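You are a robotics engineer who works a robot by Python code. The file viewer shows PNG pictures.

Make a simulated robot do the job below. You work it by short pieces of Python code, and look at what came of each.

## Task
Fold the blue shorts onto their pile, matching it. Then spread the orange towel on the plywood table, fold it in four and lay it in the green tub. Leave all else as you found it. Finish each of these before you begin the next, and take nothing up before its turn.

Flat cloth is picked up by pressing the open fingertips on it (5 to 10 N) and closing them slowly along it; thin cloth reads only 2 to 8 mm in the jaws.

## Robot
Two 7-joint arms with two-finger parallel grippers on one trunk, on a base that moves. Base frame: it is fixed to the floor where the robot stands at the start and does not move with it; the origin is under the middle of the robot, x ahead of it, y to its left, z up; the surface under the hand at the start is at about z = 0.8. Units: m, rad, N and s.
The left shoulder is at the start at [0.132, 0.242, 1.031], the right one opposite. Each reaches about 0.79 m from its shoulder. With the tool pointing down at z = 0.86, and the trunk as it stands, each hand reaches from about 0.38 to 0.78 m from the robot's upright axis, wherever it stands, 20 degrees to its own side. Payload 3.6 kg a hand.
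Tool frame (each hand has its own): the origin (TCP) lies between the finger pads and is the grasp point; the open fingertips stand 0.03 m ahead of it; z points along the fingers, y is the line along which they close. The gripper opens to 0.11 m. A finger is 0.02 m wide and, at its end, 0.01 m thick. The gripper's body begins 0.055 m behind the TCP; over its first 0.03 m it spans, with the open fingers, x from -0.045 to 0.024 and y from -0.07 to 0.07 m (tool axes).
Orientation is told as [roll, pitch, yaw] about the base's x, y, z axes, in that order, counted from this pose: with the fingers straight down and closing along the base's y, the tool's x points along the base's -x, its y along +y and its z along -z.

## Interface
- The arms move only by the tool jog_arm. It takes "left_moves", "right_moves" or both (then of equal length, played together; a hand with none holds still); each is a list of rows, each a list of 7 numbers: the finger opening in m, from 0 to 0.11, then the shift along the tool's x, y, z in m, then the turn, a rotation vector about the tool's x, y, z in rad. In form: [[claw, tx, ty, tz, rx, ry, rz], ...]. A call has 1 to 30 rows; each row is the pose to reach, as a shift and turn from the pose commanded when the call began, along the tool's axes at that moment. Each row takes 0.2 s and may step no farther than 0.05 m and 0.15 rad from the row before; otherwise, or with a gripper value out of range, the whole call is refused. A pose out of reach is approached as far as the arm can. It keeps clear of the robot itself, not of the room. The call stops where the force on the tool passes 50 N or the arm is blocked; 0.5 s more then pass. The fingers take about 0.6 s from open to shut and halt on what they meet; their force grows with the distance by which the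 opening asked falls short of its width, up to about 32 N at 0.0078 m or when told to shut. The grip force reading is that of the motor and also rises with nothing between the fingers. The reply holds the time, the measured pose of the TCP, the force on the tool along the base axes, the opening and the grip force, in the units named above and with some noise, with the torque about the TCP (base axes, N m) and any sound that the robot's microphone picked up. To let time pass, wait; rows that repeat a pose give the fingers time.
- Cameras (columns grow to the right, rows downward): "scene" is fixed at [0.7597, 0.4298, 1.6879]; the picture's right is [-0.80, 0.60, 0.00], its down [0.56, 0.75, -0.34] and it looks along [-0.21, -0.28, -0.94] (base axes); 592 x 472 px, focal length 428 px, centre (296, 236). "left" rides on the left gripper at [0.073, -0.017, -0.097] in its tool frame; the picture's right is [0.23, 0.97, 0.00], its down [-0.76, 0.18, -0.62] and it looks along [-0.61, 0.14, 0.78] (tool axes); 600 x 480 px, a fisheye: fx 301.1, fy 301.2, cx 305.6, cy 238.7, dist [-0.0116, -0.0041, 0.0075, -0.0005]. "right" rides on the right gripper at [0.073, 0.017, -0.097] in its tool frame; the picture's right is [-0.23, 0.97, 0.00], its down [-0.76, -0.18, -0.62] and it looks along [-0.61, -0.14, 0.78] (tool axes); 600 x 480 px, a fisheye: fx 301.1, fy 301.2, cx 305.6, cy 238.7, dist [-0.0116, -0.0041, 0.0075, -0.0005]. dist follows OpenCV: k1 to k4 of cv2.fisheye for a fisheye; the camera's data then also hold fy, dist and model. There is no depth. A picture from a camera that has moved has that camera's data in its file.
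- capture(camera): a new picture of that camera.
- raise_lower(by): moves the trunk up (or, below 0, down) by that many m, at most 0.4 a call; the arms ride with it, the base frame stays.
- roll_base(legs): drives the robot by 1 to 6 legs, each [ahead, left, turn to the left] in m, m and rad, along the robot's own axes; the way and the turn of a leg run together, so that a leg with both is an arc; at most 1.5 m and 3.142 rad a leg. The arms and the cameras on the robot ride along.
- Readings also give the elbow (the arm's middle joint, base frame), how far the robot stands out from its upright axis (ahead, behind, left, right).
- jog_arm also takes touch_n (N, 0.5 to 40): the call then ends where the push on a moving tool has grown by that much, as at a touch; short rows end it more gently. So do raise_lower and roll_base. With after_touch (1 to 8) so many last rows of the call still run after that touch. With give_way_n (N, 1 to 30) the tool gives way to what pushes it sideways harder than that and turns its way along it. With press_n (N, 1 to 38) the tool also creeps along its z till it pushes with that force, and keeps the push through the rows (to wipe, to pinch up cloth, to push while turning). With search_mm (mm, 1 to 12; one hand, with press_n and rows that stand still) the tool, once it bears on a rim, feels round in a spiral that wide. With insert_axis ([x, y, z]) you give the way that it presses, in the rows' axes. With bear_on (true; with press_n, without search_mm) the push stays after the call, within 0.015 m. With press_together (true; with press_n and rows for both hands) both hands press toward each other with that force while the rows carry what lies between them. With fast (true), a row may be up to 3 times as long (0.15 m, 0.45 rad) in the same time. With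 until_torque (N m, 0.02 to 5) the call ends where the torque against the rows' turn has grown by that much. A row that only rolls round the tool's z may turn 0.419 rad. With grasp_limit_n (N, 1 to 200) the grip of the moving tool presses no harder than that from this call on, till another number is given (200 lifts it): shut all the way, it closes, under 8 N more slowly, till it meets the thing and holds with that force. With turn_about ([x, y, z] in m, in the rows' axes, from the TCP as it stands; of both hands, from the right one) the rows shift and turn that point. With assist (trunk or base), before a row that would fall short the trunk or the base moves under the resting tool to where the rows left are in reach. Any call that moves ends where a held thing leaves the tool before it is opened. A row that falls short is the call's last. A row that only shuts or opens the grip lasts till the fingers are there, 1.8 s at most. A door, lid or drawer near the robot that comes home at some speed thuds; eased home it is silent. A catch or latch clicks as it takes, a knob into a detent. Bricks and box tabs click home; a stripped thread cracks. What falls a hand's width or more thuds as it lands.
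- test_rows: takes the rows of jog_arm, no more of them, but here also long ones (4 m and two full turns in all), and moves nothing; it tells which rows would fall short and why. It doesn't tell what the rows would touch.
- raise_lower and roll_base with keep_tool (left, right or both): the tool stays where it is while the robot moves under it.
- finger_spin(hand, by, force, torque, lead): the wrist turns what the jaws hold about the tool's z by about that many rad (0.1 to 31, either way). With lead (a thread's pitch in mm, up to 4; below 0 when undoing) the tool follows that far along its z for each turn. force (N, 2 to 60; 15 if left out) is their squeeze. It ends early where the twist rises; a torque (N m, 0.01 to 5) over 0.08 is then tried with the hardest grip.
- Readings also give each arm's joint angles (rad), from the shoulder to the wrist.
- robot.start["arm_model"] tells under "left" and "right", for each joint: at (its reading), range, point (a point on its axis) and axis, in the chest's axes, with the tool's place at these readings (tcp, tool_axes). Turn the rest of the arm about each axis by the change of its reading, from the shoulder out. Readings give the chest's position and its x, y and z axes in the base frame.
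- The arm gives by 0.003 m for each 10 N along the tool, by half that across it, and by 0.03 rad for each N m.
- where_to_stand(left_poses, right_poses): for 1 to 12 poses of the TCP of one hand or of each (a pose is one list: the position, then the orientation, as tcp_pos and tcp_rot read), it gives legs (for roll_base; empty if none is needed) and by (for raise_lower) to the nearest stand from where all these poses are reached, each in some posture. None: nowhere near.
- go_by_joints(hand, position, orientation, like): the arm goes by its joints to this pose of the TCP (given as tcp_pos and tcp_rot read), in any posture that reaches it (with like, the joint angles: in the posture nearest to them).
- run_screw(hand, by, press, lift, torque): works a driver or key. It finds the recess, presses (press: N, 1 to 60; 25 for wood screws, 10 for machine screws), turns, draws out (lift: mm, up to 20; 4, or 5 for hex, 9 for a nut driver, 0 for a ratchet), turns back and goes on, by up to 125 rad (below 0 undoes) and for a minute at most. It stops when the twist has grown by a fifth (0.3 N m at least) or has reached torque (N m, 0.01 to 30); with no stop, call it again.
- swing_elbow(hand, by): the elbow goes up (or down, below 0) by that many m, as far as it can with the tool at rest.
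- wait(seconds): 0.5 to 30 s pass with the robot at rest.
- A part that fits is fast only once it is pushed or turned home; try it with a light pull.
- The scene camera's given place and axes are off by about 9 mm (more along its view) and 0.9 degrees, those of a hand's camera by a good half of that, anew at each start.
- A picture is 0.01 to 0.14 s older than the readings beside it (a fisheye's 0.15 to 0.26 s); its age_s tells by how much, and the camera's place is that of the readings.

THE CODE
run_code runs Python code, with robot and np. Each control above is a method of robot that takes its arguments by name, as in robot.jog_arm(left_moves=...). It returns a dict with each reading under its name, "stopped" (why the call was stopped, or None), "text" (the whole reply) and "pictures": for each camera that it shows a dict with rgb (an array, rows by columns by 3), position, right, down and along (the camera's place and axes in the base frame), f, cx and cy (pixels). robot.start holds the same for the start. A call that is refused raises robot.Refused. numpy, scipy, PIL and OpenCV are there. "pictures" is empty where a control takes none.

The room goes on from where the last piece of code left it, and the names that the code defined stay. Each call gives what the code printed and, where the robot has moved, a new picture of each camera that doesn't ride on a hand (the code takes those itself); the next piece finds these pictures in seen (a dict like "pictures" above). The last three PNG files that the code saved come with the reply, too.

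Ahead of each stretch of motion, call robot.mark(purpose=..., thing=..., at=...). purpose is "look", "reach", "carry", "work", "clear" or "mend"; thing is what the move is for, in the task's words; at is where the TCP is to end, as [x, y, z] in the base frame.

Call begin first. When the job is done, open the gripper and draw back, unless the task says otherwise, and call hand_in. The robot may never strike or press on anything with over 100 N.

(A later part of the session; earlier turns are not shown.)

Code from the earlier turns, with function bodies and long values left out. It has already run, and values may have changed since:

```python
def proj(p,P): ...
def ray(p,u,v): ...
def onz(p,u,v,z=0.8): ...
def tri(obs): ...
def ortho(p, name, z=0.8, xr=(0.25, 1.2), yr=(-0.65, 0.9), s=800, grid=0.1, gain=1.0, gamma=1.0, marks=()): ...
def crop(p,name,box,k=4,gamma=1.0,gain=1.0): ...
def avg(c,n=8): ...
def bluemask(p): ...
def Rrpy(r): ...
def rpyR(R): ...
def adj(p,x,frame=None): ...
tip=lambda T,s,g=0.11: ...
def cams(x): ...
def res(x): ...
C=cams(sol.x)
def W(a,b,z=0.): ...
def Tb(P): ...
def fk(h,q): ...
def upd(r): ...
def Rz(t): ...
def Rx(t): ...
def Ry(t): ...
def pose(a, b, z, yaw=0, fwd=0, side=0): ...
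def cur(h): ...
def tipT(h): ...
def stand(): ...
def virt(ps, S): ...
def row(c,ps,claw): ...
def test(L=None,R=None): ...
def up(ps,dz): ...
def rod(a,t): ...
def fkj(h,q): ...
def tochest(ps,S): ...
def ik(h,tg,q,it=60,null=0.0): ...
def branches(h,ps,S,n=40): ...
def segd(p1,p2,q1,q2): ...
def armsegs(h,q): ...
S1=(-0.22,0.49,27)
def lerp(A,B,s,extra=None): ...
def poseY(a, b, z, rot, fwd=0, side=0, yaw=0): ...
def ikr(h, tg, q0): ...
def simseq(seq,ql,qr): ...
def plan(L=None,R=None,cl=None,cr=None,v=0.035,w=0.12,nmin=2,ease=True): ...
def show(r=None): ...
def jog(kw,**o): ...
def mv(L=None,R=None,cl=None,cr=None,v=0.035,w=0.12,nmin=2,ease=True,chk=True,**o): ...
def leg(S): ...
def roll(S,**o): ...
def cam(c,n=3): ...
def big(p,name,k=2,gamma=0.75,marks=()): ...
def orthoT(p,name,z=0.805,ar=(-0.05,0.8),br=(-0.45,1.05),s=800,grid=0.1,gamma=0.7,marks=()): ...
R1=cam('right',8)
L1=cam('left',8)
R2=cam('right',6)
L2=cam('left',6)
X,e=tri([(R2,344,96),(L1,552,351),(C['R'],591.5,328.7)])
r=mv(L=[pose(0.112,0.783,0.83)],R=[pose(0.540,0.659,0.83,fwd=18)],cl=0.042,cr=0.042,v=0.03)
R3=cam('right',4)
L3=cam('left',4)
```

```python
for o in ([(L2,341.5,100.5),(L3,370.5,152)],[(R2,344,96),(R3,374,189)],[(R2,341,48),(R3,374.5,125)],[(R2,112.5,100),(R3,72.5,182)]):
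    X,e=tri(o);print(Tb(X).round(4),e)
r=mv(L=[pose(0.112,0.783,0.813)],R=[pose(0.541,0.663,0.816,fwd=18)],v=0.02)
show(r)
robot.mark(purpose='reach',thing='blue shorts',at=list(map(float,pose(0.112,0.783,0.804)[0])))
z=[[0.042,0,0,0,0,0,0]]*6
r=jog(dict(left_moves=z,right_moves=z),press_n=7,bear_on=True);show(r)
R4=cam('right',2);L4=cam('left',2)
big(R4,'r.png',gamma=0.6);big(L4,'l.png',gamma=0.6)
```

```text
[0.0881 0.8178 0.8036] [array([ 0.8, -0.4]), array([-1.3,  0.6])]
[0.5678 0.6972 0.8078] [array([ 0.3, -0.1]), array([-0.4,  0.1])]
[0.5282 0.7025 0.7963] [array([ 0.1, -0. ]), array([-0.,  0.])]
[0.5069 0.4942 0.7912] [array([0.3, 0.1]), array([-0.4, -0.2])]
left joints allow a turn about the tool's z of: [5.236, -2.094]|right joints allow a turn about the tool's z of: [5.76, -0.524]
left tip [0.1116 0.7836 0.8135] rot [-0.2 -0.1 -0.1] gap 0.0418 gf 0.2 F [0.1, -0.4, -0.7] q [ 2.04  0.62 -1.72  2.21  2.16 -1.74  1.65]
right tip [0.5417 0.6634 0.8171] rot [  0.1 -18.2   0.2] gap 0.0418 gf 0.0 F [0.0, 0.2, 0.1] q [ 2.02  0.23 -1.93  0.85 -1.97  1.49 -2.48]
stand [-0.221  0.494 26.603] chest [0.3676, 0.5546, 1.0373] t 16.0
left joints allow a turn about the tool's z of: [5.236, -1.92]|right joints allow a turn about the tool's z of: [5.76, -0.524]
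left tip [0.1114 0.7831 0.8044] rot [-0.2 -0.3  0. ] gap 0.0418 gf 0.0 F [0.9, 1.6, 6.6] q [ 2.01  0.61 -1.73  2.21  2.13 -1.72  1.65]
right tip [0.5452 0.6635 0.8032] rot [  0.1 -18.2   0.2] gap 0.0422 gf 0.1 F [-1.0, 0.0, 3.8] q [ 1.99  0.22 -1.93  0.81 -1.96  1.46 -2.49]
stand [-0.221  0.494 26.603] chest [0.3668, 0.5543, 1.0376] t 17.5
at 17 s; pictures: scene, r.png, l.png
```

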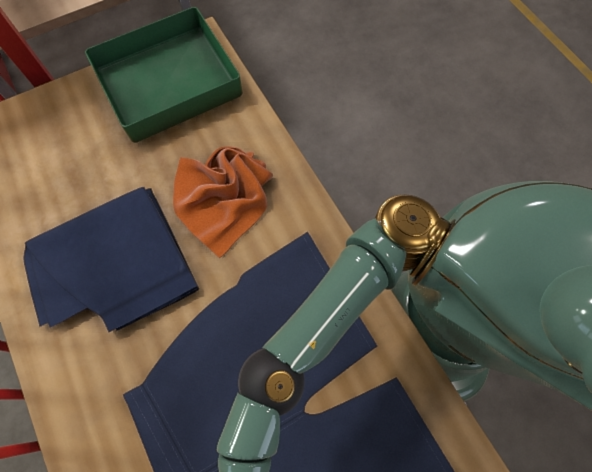

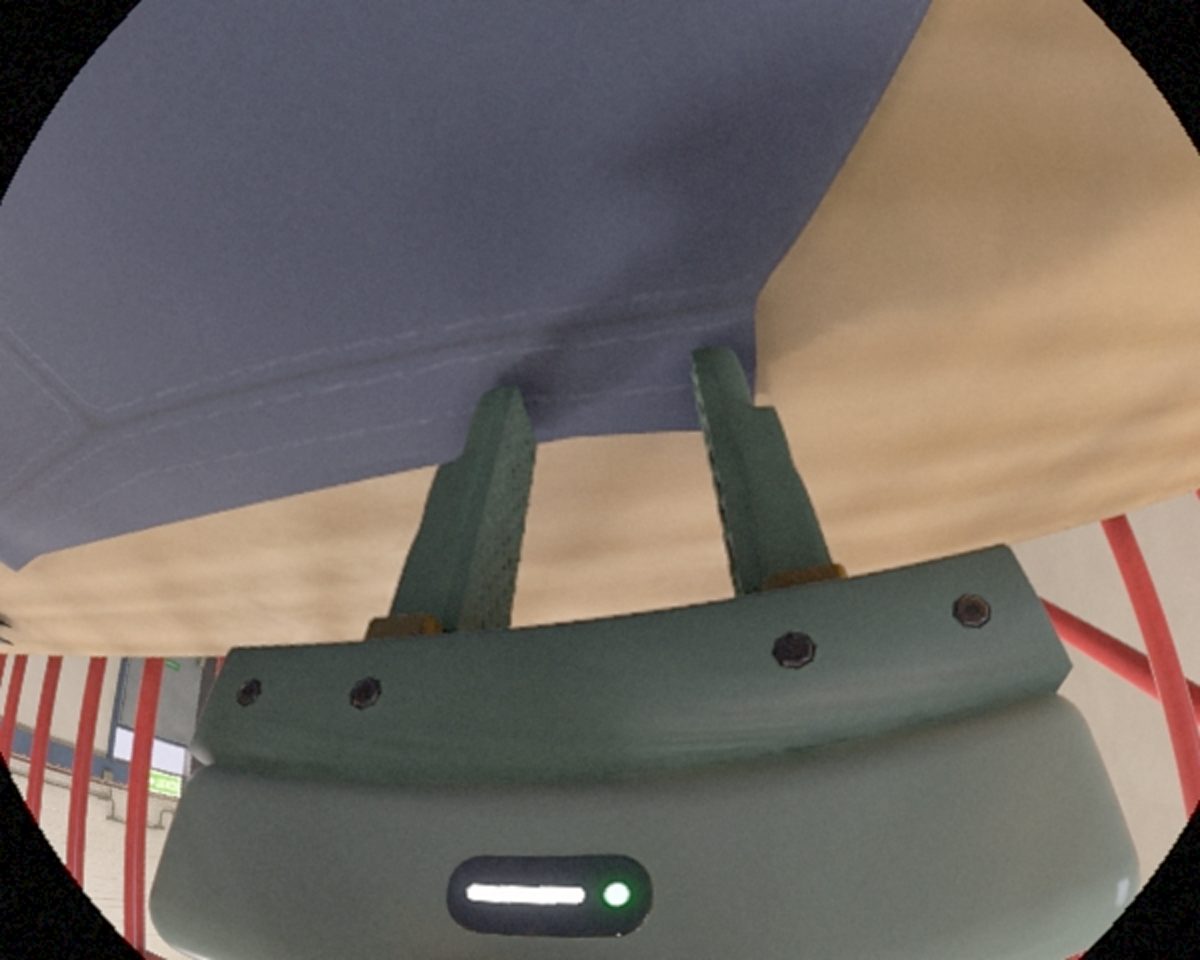

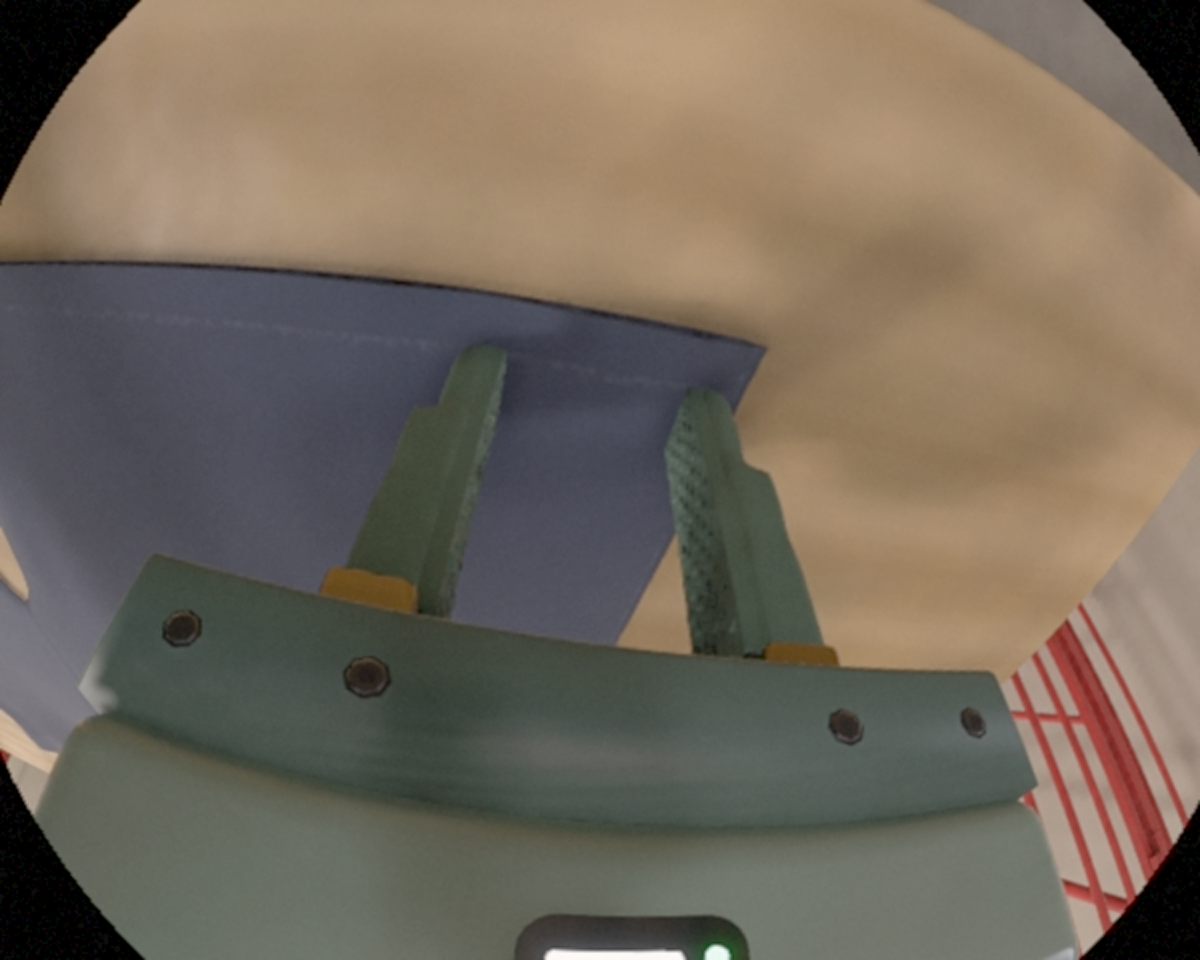

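```python
def pinch_rows(g0,shift=0.0,pre=2,step=0.005,post=2):
    rows=[[g0,0,0,0,0,0,0]]*pre;n=int(np.ceil(g0/step))
    for i in range(1,n+1):
        g=g0*(1-i/n);rows=rows+[[float(g),0,float(shift*min(1,i/(n-1))),0,0,0,0]]
    return rows+[rows[-1]]*post
z=pinch_rows(0.042,-0.014,pre=3)
r=jog(dict(left_moves=z,right_moves=z),press_n=7);show(r)
R4=cam('right',2);L4=cam('left',2)
big(R4,'r.png',gamma=0.6);big(L4,'l.png',gamma=0.6)
```

```text
left joints allow a turn about the tool's z of: [5.411, -2.094]|right joints allow a turn about the tool's z of: [5.76, -0.524]
left tip [0.1113 0.7692 0.8049] rot [ 0.2 -0.2  0.1] gap 0.0071 gf 13.1 F [0.4, 0.2, 8.5] q [ 2.03  0.56 -1.74  2.21  2.13 -1.71  1.7 ]
right tip [0.5461 0.6504 0.8033] rot [  0.9 -18.    0.2] gap 0.0071 gf 9.3 F [-1.9, 2.3, 6.2] q [ 2.    0.28 -1.93  0.88 -1.97  1.45 -2.47]
stand [-0.221  0.494 26.603] chest [0.3664, 0.5542, 1.0375] t 25.3
at 25 s; pictures: scene, r.png, l.png
```

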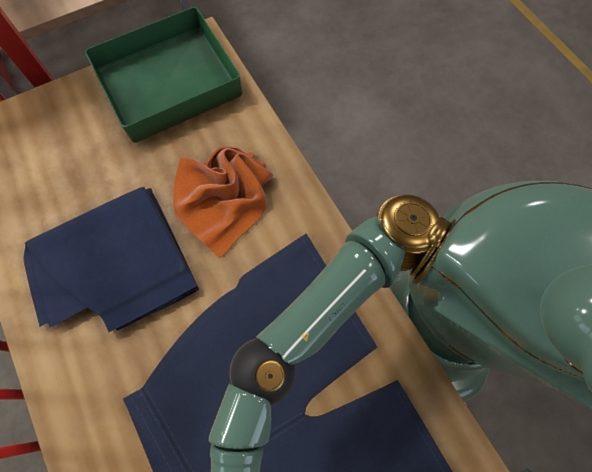

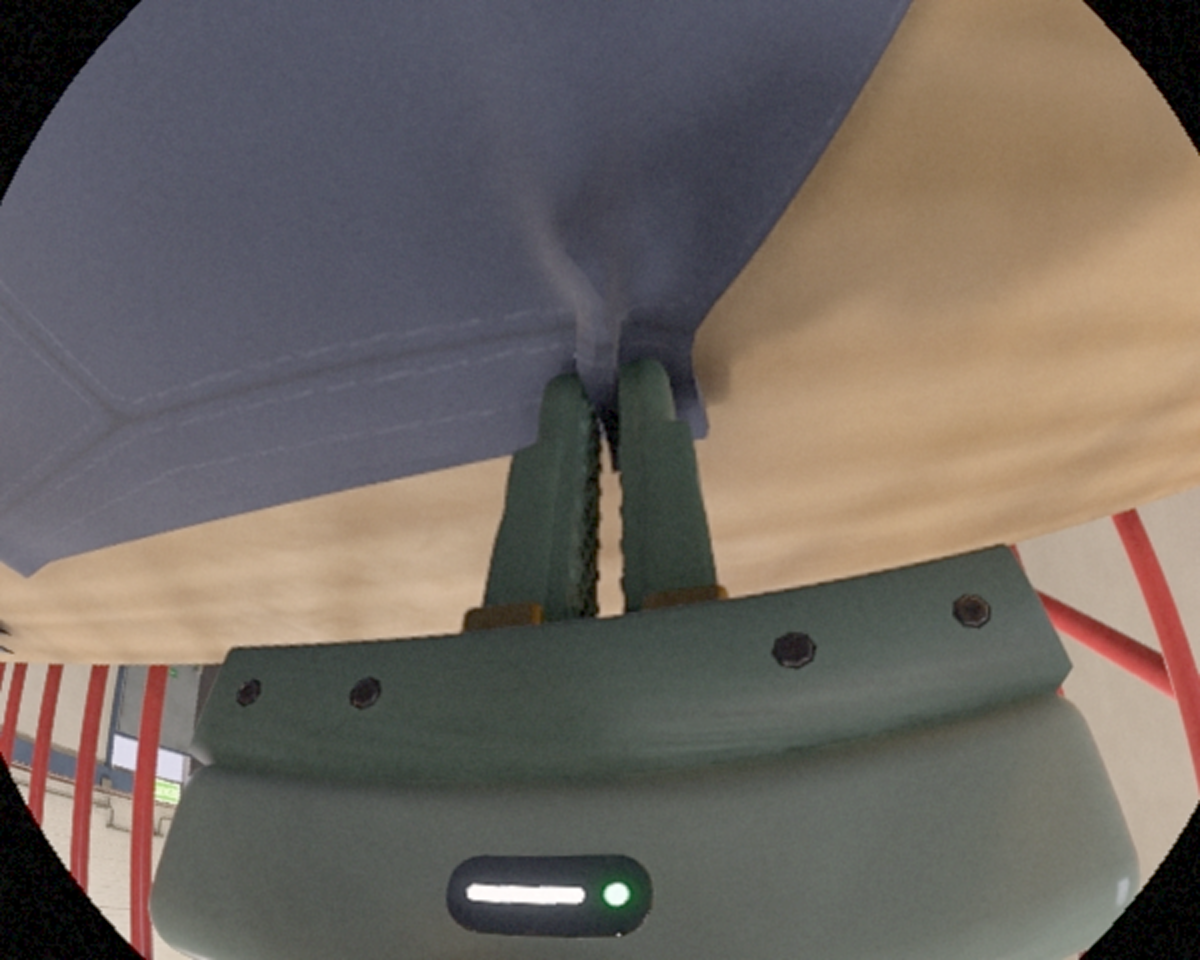

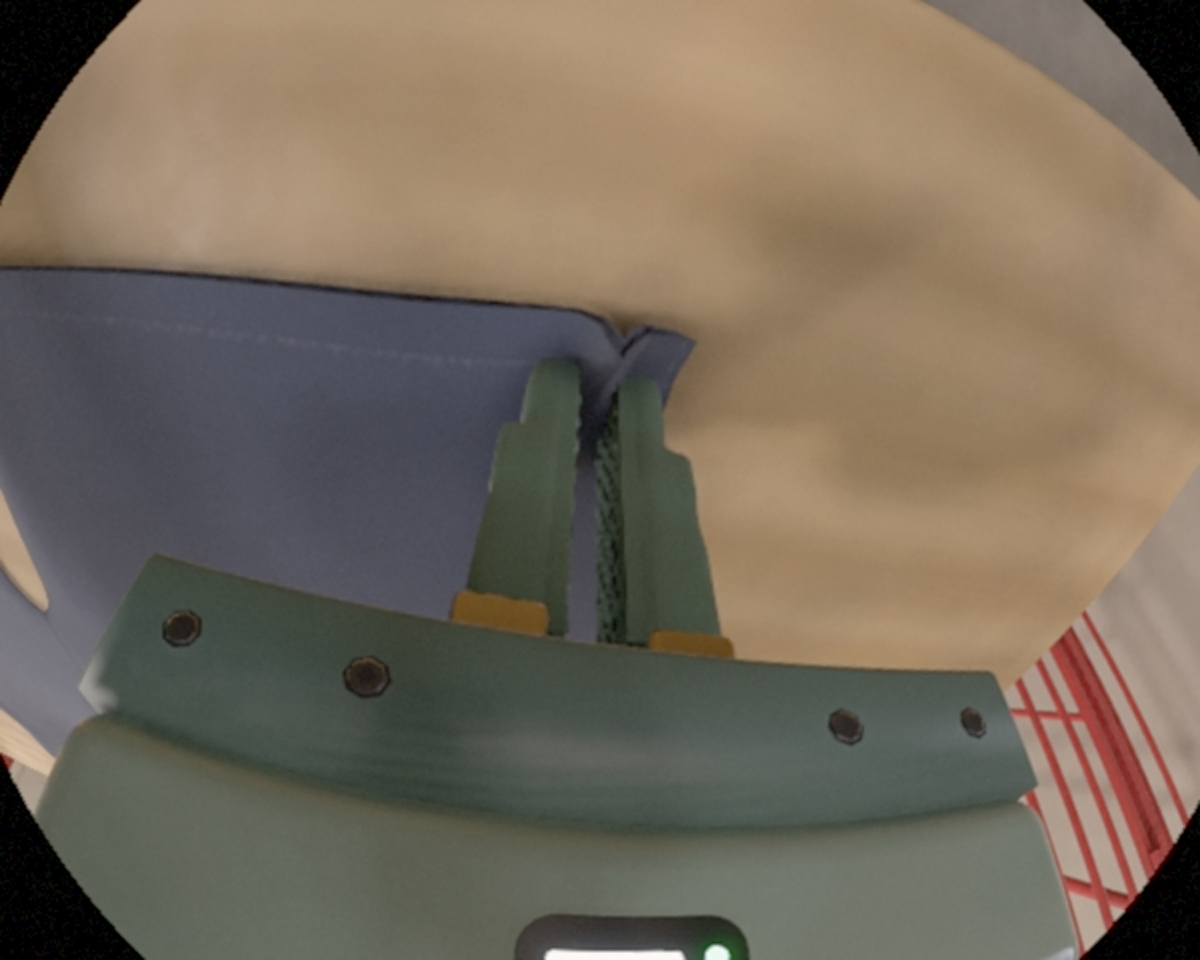

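```python
robot.mark(purpose='work',thing='blue shorts',at=list(map(float,pose(0.112,0.235,0.815,side=25)[0])))
Lw=[pose(0.112,0.753,0.868,fwd=3),pose(0.113,0.712,0.945,fwd=9),pose(0.114,0.64,1.005,fwd=15)]
Rw=[pose(0.546,0.640,0.838,fwd=18),pose(0.545,0.619,0.88,fwd=20),pose(0.544,0.597,0.905,fwd=22)]
r=mv(L=Lw,R=Rw,v=0.028);show(r)
R4=cam('right',2);L4=cam('left',2)
big(R4,'r.png',gamma=0.6);big(L4,'l.png',gamma=0.6)
```

```text
left joints allow a turn about the tool's z of: [5.585, -1.396]|right joints allow a turn about the tool's z of: [5.76, -0.524]
left tip [0.1152 0.6402 1.002 ] rot [  0.1 -14.8   0. ] gap 0.0062 gf 11.4 F [0.8, -0.3, -1.1] q [ 2.56  0.25 -1.47  2.1   2.53 -1.71  1.94]
right tip [0.5444 0.5967 0.9016] rot [ -0.7 -21.6  -0. ] gap 0.0059 gf 5.7 F [-0.8, 0.2, -0.5] q [ 2.24  0.46 -1.98  1.16 -2.    1.58 -2.46]
stand [-0.221  0.494 26.603] chest [0.3677, 0.5544, 1.0369] t 28.4
at 29 s; pictures: scene, r.png, l.png
```

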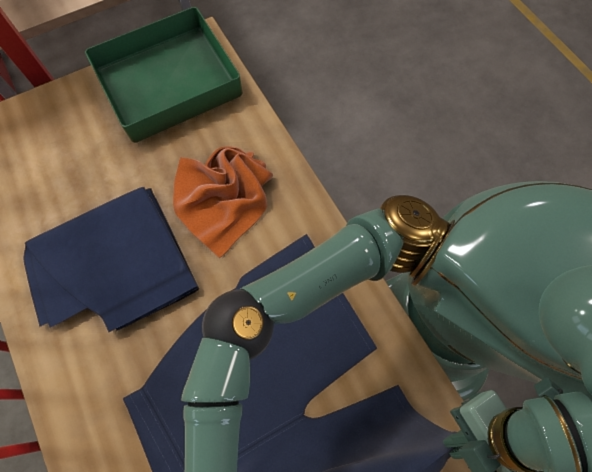

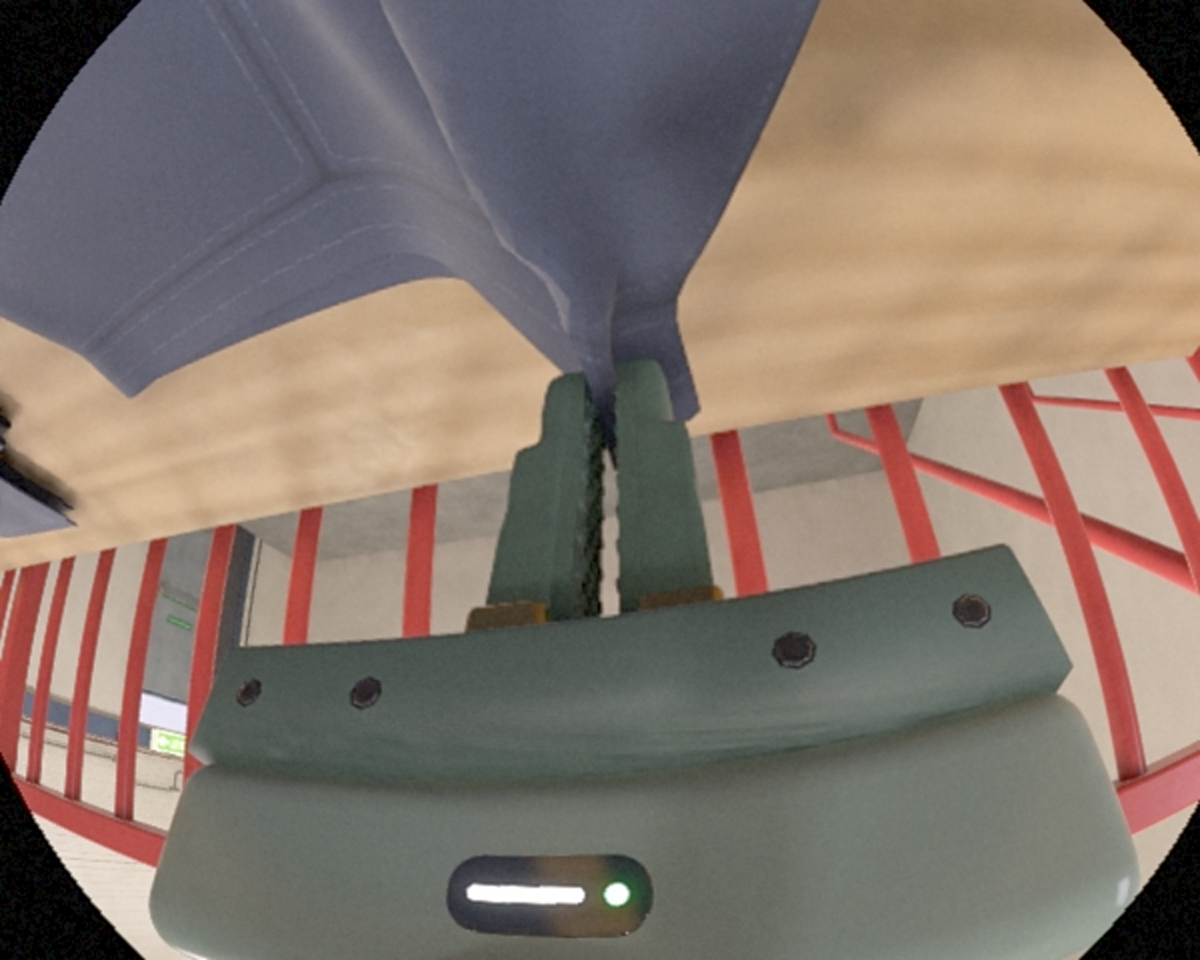

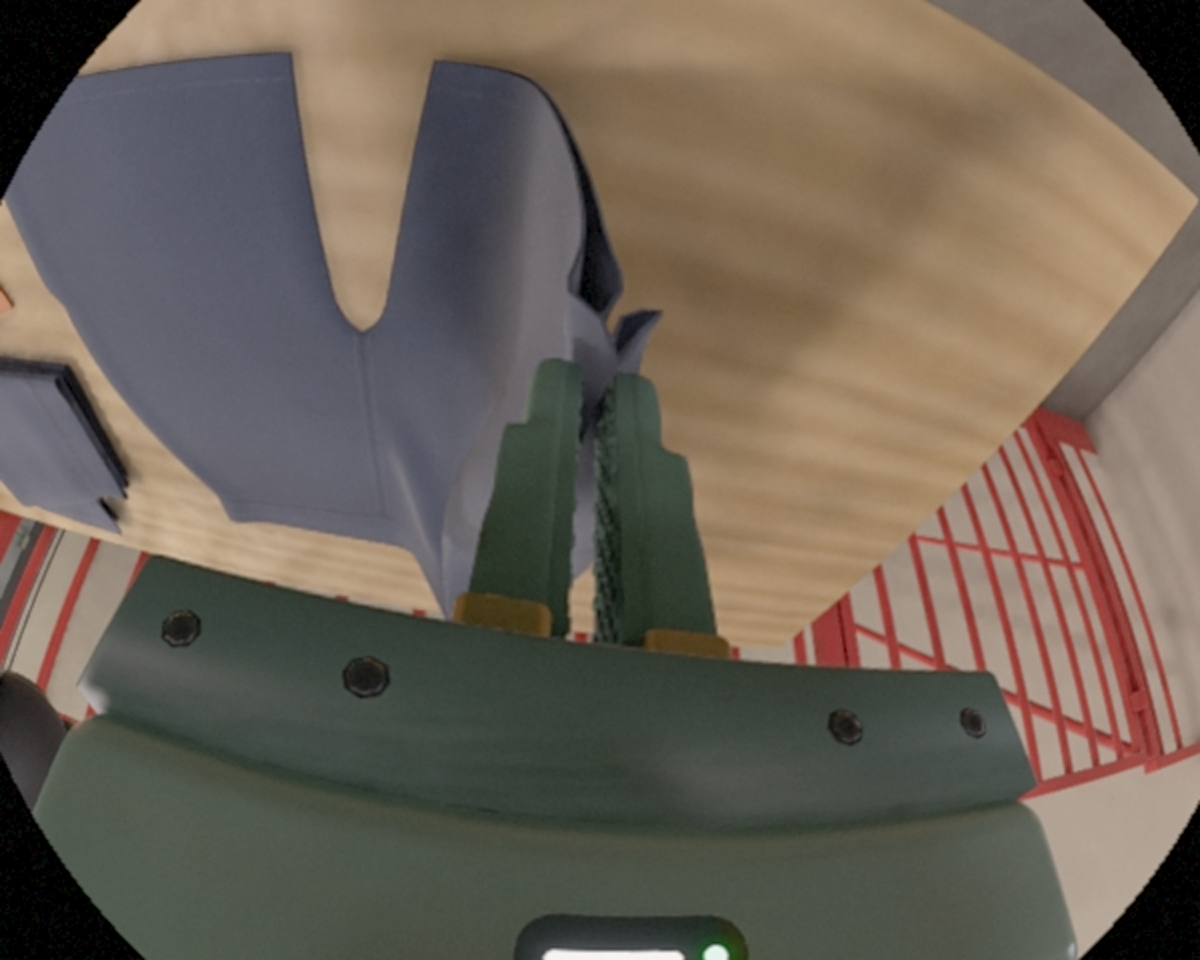

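```python
s=stand()
r=roll((s[0],s[1]-0.18,s[2]));show(r)
R4=cam('right',2);L4=cam('left',2)
big(R4,'r.png',gamma=0.6);big(L4,'l.png',gamma=0.6)
```

```text
left tip [0.1161 0.4609 1.0021] rot [  0.  -14.7   0.1] gap 0.0043 gf 31.9 F [0.9, -0.2, -1.2] q [ 2.56  0.25 -1.47  2.09  2.53 -1.71  1.93]
right tip [0.5452 0.4175 0.9011] rot [ -0.7 -22.2   0.1] gap 0.0059 gf 5.3 F [-0.5, 0.2, -0.5] q [ 2.24  0.46 -1.98  1.17 -2.01  1.57 -2.45]
stand [-0.221  0.311 26.66 ] chest [0.3445, 0.3754, 1.0369] t 31.1
at 32 s; pictures: scene, r.png, l.png
```

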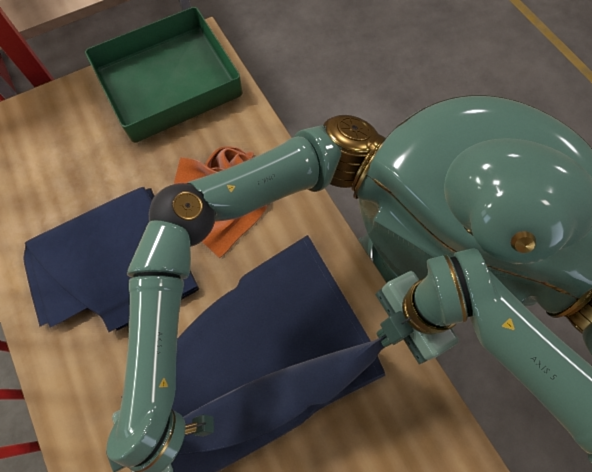

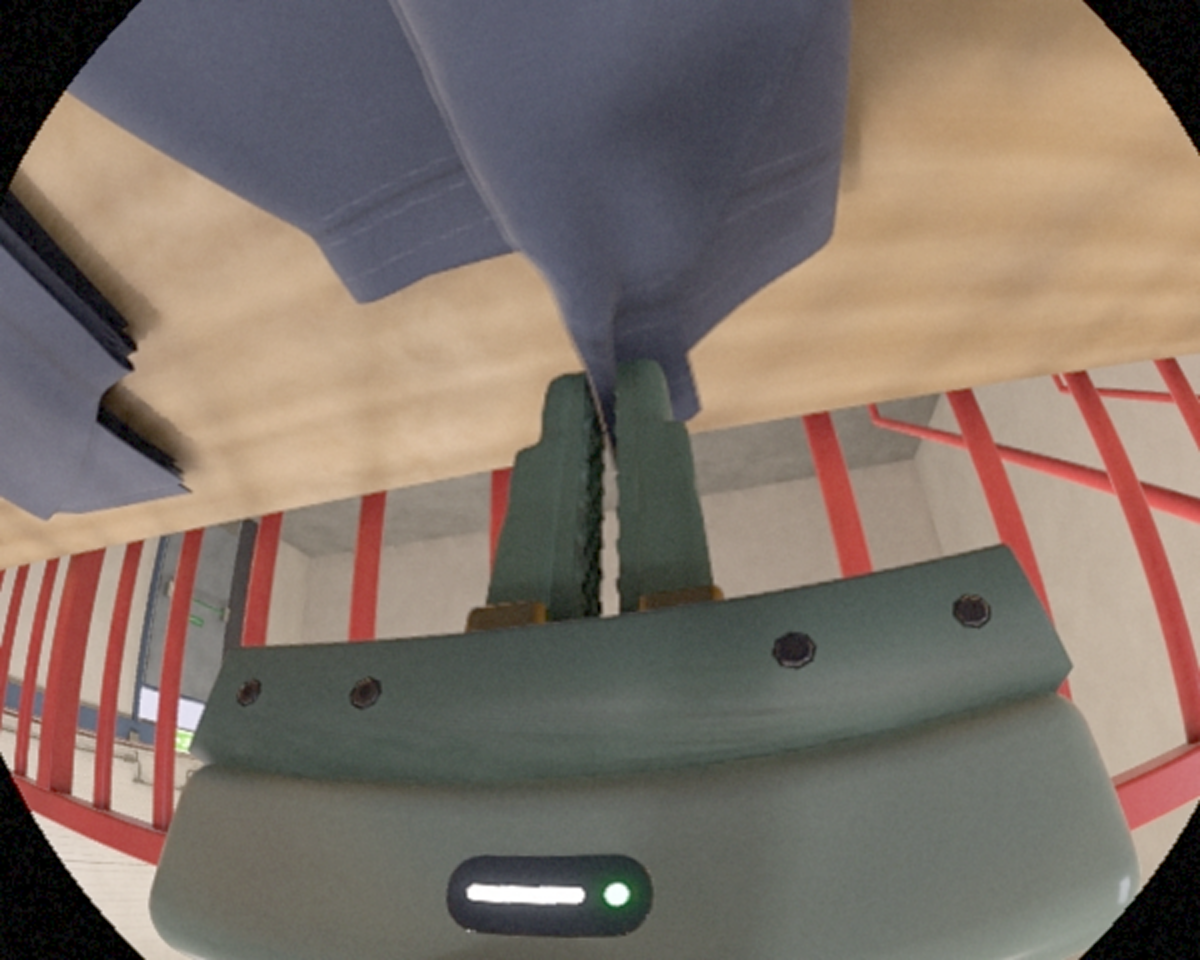

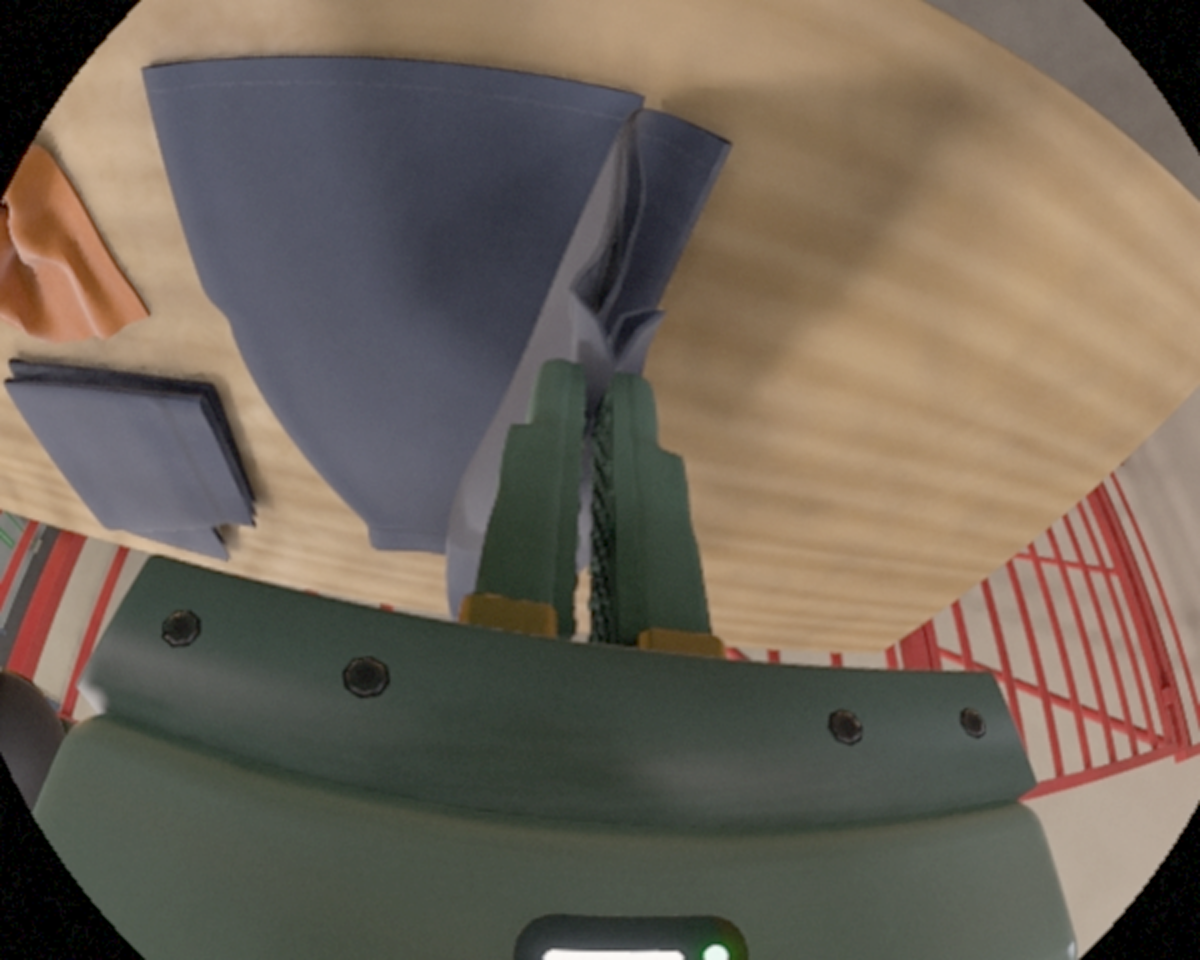

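```python
Lw=[pose(0.114,0.40,0.995,fwd=13,side=2),pose(0.113,0.355,0.972,fwd=10,side=5)]
Rw=[pose(0.545,0.403,0.892,fwd=21,side=17),pose(0.545,0.39,0.878,fwd=21,side=35)]
r=mv(L=Lw,R=Rw,v=0.028);show(r)
s=stand()
r=roll((-0.22,0.115,25),keep_tool='both');show(r)
R4=cam('right',2);L4=cam('left',2)
big(R4,'r.png',gamma=0.6);big(L4,'l.png',gamma=0.6)
```

```text
left joints allow a turn about the tool's z of: [5.934, -0.873]|right joints allow a turn about the tool's z of: [5.411, -0.698]
left tip [0.1132 0.3549 0.9721] rot [  4.8 -10.   -0.7] gap 0.0043 gf 32.0 F [0.8, -0.2, -1.2] q [ 2.64 -0.16 -1.51  1.84  2.6  -1.67  2.  ]
right tip [0.5449 0.3909 0.8783] rot [ 36.9 -17.  -12.7] gap 0.0056 gf 4.8 F [-1.2, 0.5, -0.6] q [ 1.98  0.94 -1.66  1.52 -1.84  1.01 -2.22]
stand [-0.221  0.312 26.775] chest [0.3446, 0.3762, 1.0369] t 34.9
left tip [0.1137 0.3546 0.9715] rot [ 5.2 -9.7 -1.2] gap 0.0043 gf 31.7 F [0.7, -0.2, -1.4] q [ 2.52  0.5  -1.6   2.21  2.56 -1.81  1.81]
right tip [0.5455 0.3901 0.8776] rot [ 37.  -17.1 -12.8] gap 0.0056 gf 5.3 F [-1.2, 0.6, -0.7] q [ 1.94  0.27 -1.63  0.92 -1.86  1.01 -2.17]
stand [-0.221  0.115 24.655] chest [0.3208, 0.1773, 1.0373] t 39.4
at 40 s; pictures: scene, r.png, l.png
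```

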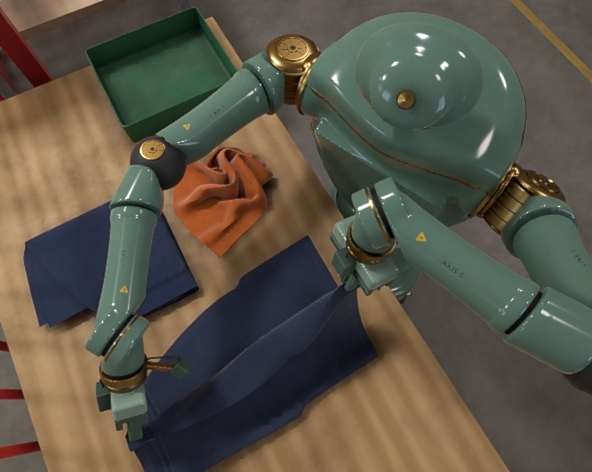

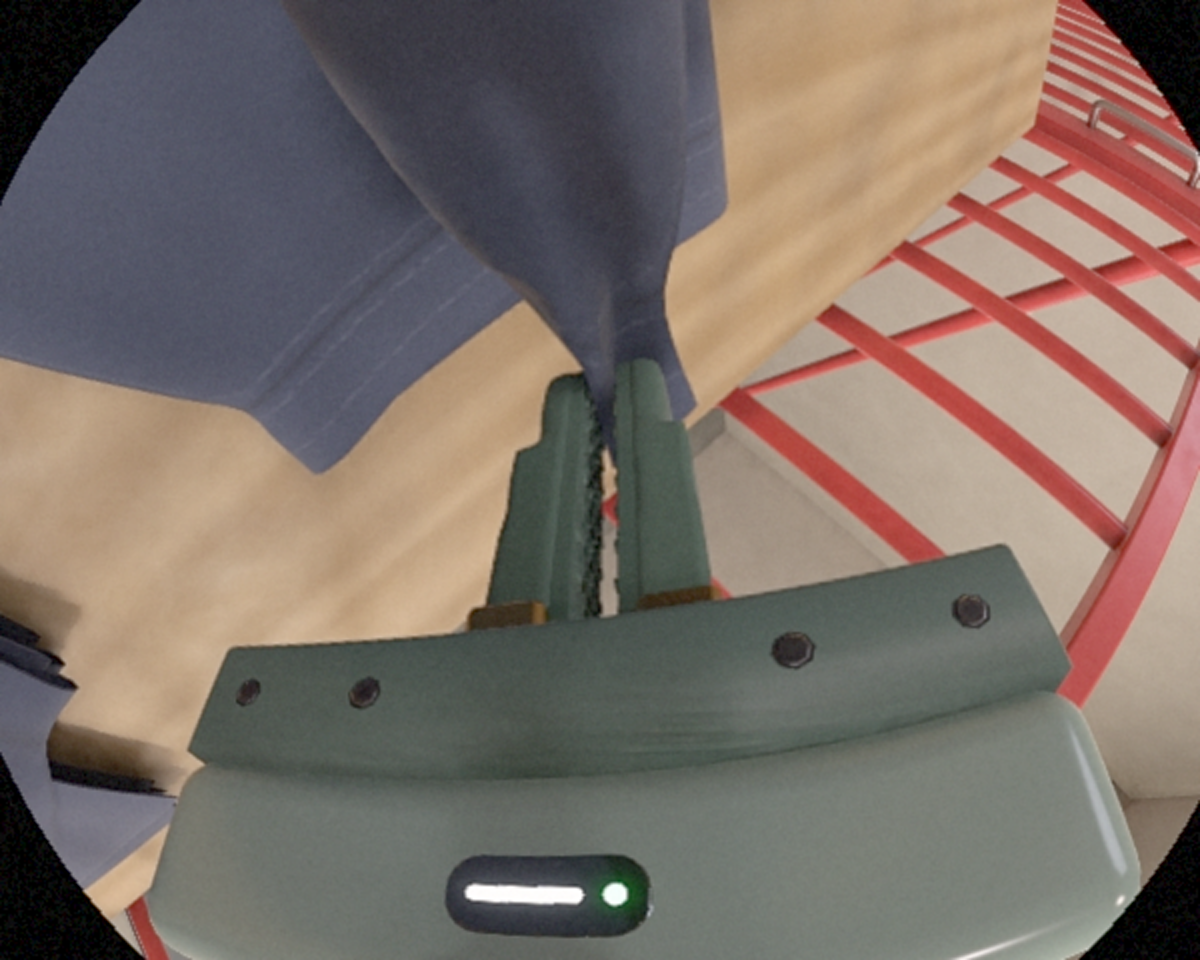

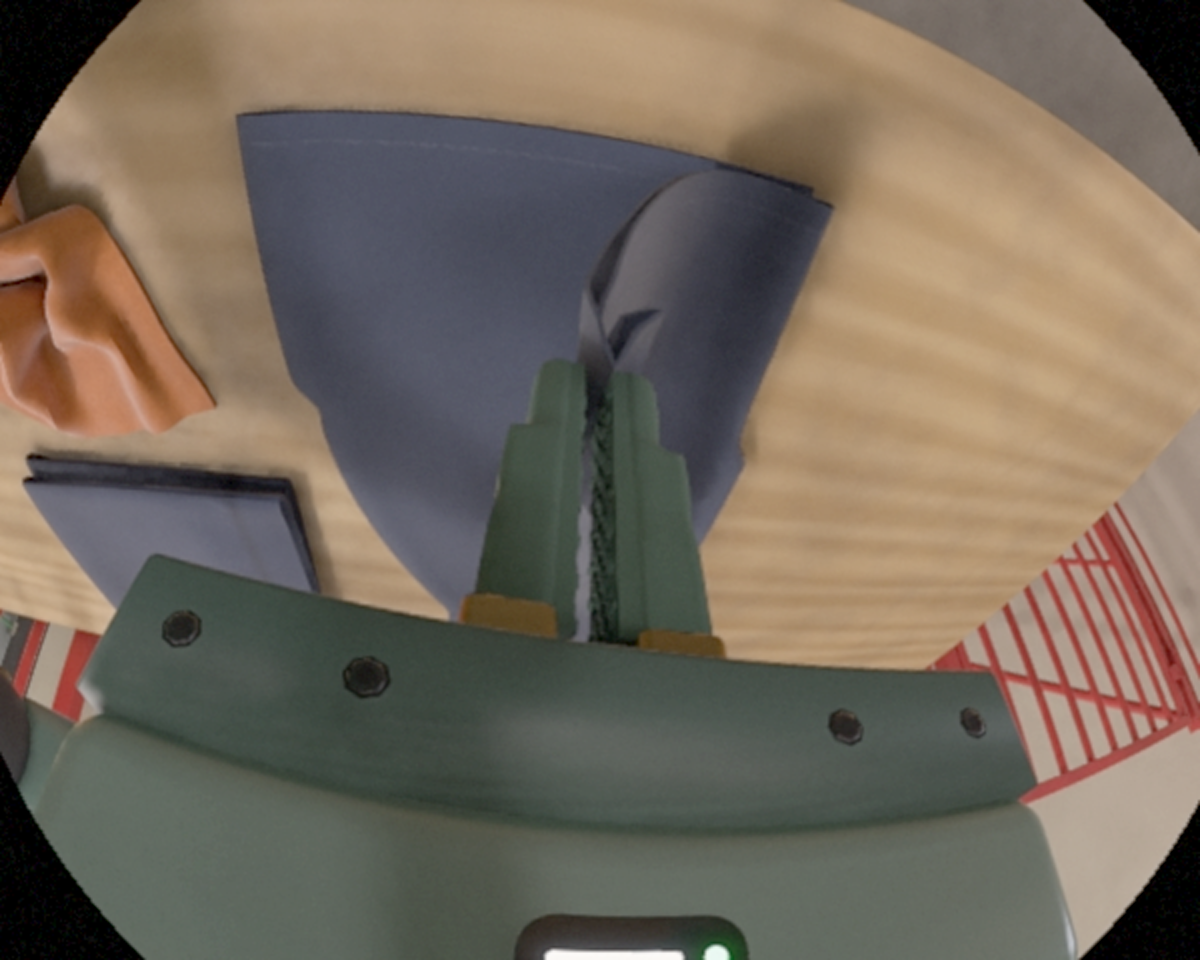

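```python
print('hemRo',Tb(onz(L4,118,57.5,0.804)),'hemRi',Tb(onz(L4,406,94,0.804)),'top inner',Tb(onz(L4,416,103.5,0.808)),'waistR',Tb(onz(R4,160,236.5,0.804)),'fold end',Tb(onz(R4,363,106,0.81)))
Lw=[pose(0.113,0.30,0.915,fwd=6,side=13),pose(0.112,0.258,0.85,fwd=2,side=22),pose(0.112,0.243,0.82,fwd=0,side=25)]
Rw=[pose(0.545,0.378,0.856,fwd=20,side=38),pose(0.545,0.368,0.833,fwd=19,side=40),pose(0.545,0.364,0.821,fwd=18,side=40)]
r=mv(L=Lw,R=Rw,v=0.025);show(r)
R4=cam('right',2);L4=cam('left',2)
big(R4,'r.png',gamma=0.6);big(L4,'l.png',gamma=0.6)
```

```text
hemRo [0.09824236 0.18364907 0.804     ] hemRi [0.09537253 0.46799267 0.804     ] top inner [0.10075427 0.48054094 0.808     ] waistR [0.56975326 0.30906772 0.804     ] fold end [0.58461345 0.50052632 0.81      ]
Traceback (most recent call last):
  File "code24", line 5, in <module>
    r=mv(L=Lw,R=Rw,v=0.025);show(r)
  File "code15", line 54, in mv
    if 'every row is in reach' not in tx: raise RuntimeError(tx)
                                          ^^^^^^^^^^^^^^^^^^^^^^
RuntimeError: left hand would fall short: row 7, 8, 9, 10 (row 7: the arm would meet the robot's body; short by 0.012 m and 0.017 rad; the last pose is in reach with the trunk moved by 0.05 m; with assist the robot looks for a place from which the rows are in reach)
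at 40 s; pictures: scene
```

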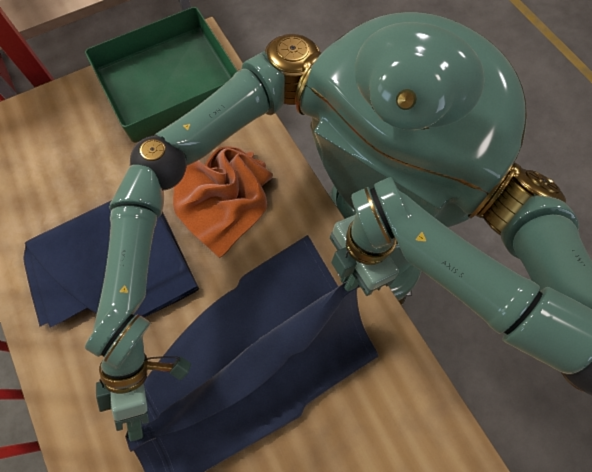

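```python
for f,sd in [(-10,25),(-20,25),(-15,30),(-20,35),(-10,15),(0,10),(-25,30),(-15,20)]:
    Lw=[pose(0.114,0.30,0.915,fwd=(10+f)/2,side=sd*0.5),pose(0.114,0.258,0.85,fwd=f*0.85,side=sd*0.88),pose(0.114,0.243,0.82,fwd=f,side=sd)]
    kw=plan(Lw,Rw,v=0.025);t1=robot.test_rows(**kw)['text']
    kw=plan(Lw+[pose(0.116,0.215,0.83,fwd=f,side=sd*0.8)],Rw+[pose(0.545,0.33,0.84,fwd=18,side=40)],v=0.025);t2=robot.test_rows(**kw)['text']
    print(f,sd,t1[:150],'||',t2[:150])
```

```text
-10 25 every row is in reach || every row is in reach
-20 25 every row is in reach || every row is in reach
-15 30 every row is in reach || every row is in reach
-20 35 left hand would fall short: row 8, 9, 10 (row 8: joint 5 at its end (1 is at the shoulder); short by 0.012 m and 0.052 rad; another posture of the arm || left hand would fall short: row 8, 9, 10, 11, 12 (row 8: joint 5 at its end (1 is at the shoulder); short by 0.008 m and 0.035 rad; another posture of
-10 15 every row is in reach || every row is in reach
0 10 left hand would fall short: row 10 (row 10: the arm would meet the robot's body; short by 0.004 m and 0.0 rad; the last pose is in reach with the trun || left hand would fall short: row 9, 10, 11 (row 9: the arm would meet the robot's body; short by 0.008 m and 0.0 rad; the last pose is in reach with th
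-25 30 left hand would fall short: row 7, 8, 9, 10 (row 7: joint 5 at its end (1 is at the shoulder); short by 0.009 m and 0.035 rad; another posture of the  || left hand would fall short: row 8, 9, 10, 11, 12 (row 8: joint 5 at its end (1 is at the shoulder); short by 0.022 m and 0.087 rad; another posture of
-15 20 every row is in reach || every row is in reach
at 40 s; pictures: scene
```

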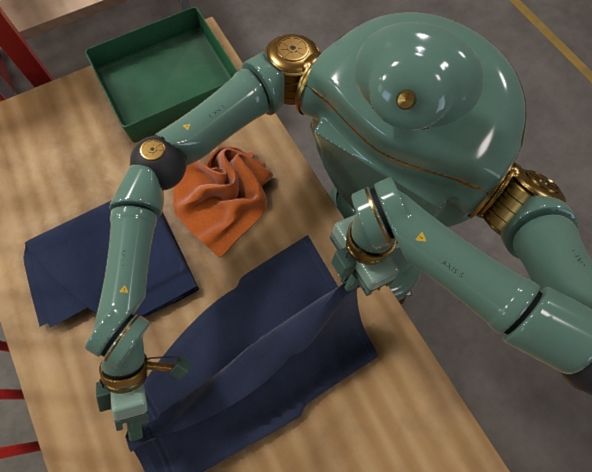

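```python
f,sd=-13,28
Lw=[pose(0.114,0.30,0.915,fwd=(10+f)/2,side=sd*0.5),pose(0.114,0.258,0.85,fwd=f*0.85,side=sd*0.88),pose(0.114,0.242,0.82,fwd=f,side=sd)]
r=mv(L=Lw,R=Rw,v=0.025);show(r)
R4=cam('right',2);L4=cam('left',2)
big(R4,'r.png',gamma=0.6);big(L4,'l.png',gamma=0.6)
```

```text
left joints allow a turn about the tool's z of: [5.585, -1.222]|right joints allow a turn about the tool's z of: [5.585, -0.698]
left tip [0.1138 0.2411 0.8208] rot [28.5 11.3  6.2] gap 0.0047 gf 32.0 F [1.7, 0.3, -0.7] q [ 2.3  -0.32 -1.93  1.69  2.72 -1.93  2.05]
right tip [0.5442 0.3633 0.822 ] rot [ 41.6 -13.8 -11.8] gap 0.0059 gf 4.9 F [-2.0, 0.0, -0.4] q [ 1.8   0.4  -1.58  1.03 -1.81  0.86 -2.2 ]
stand [-0.221  0.115 24.655] chest [0.3198, 0.1768, 1.0384] t 42.7
at 43 s; pictures: scene, r.png, l.png
```

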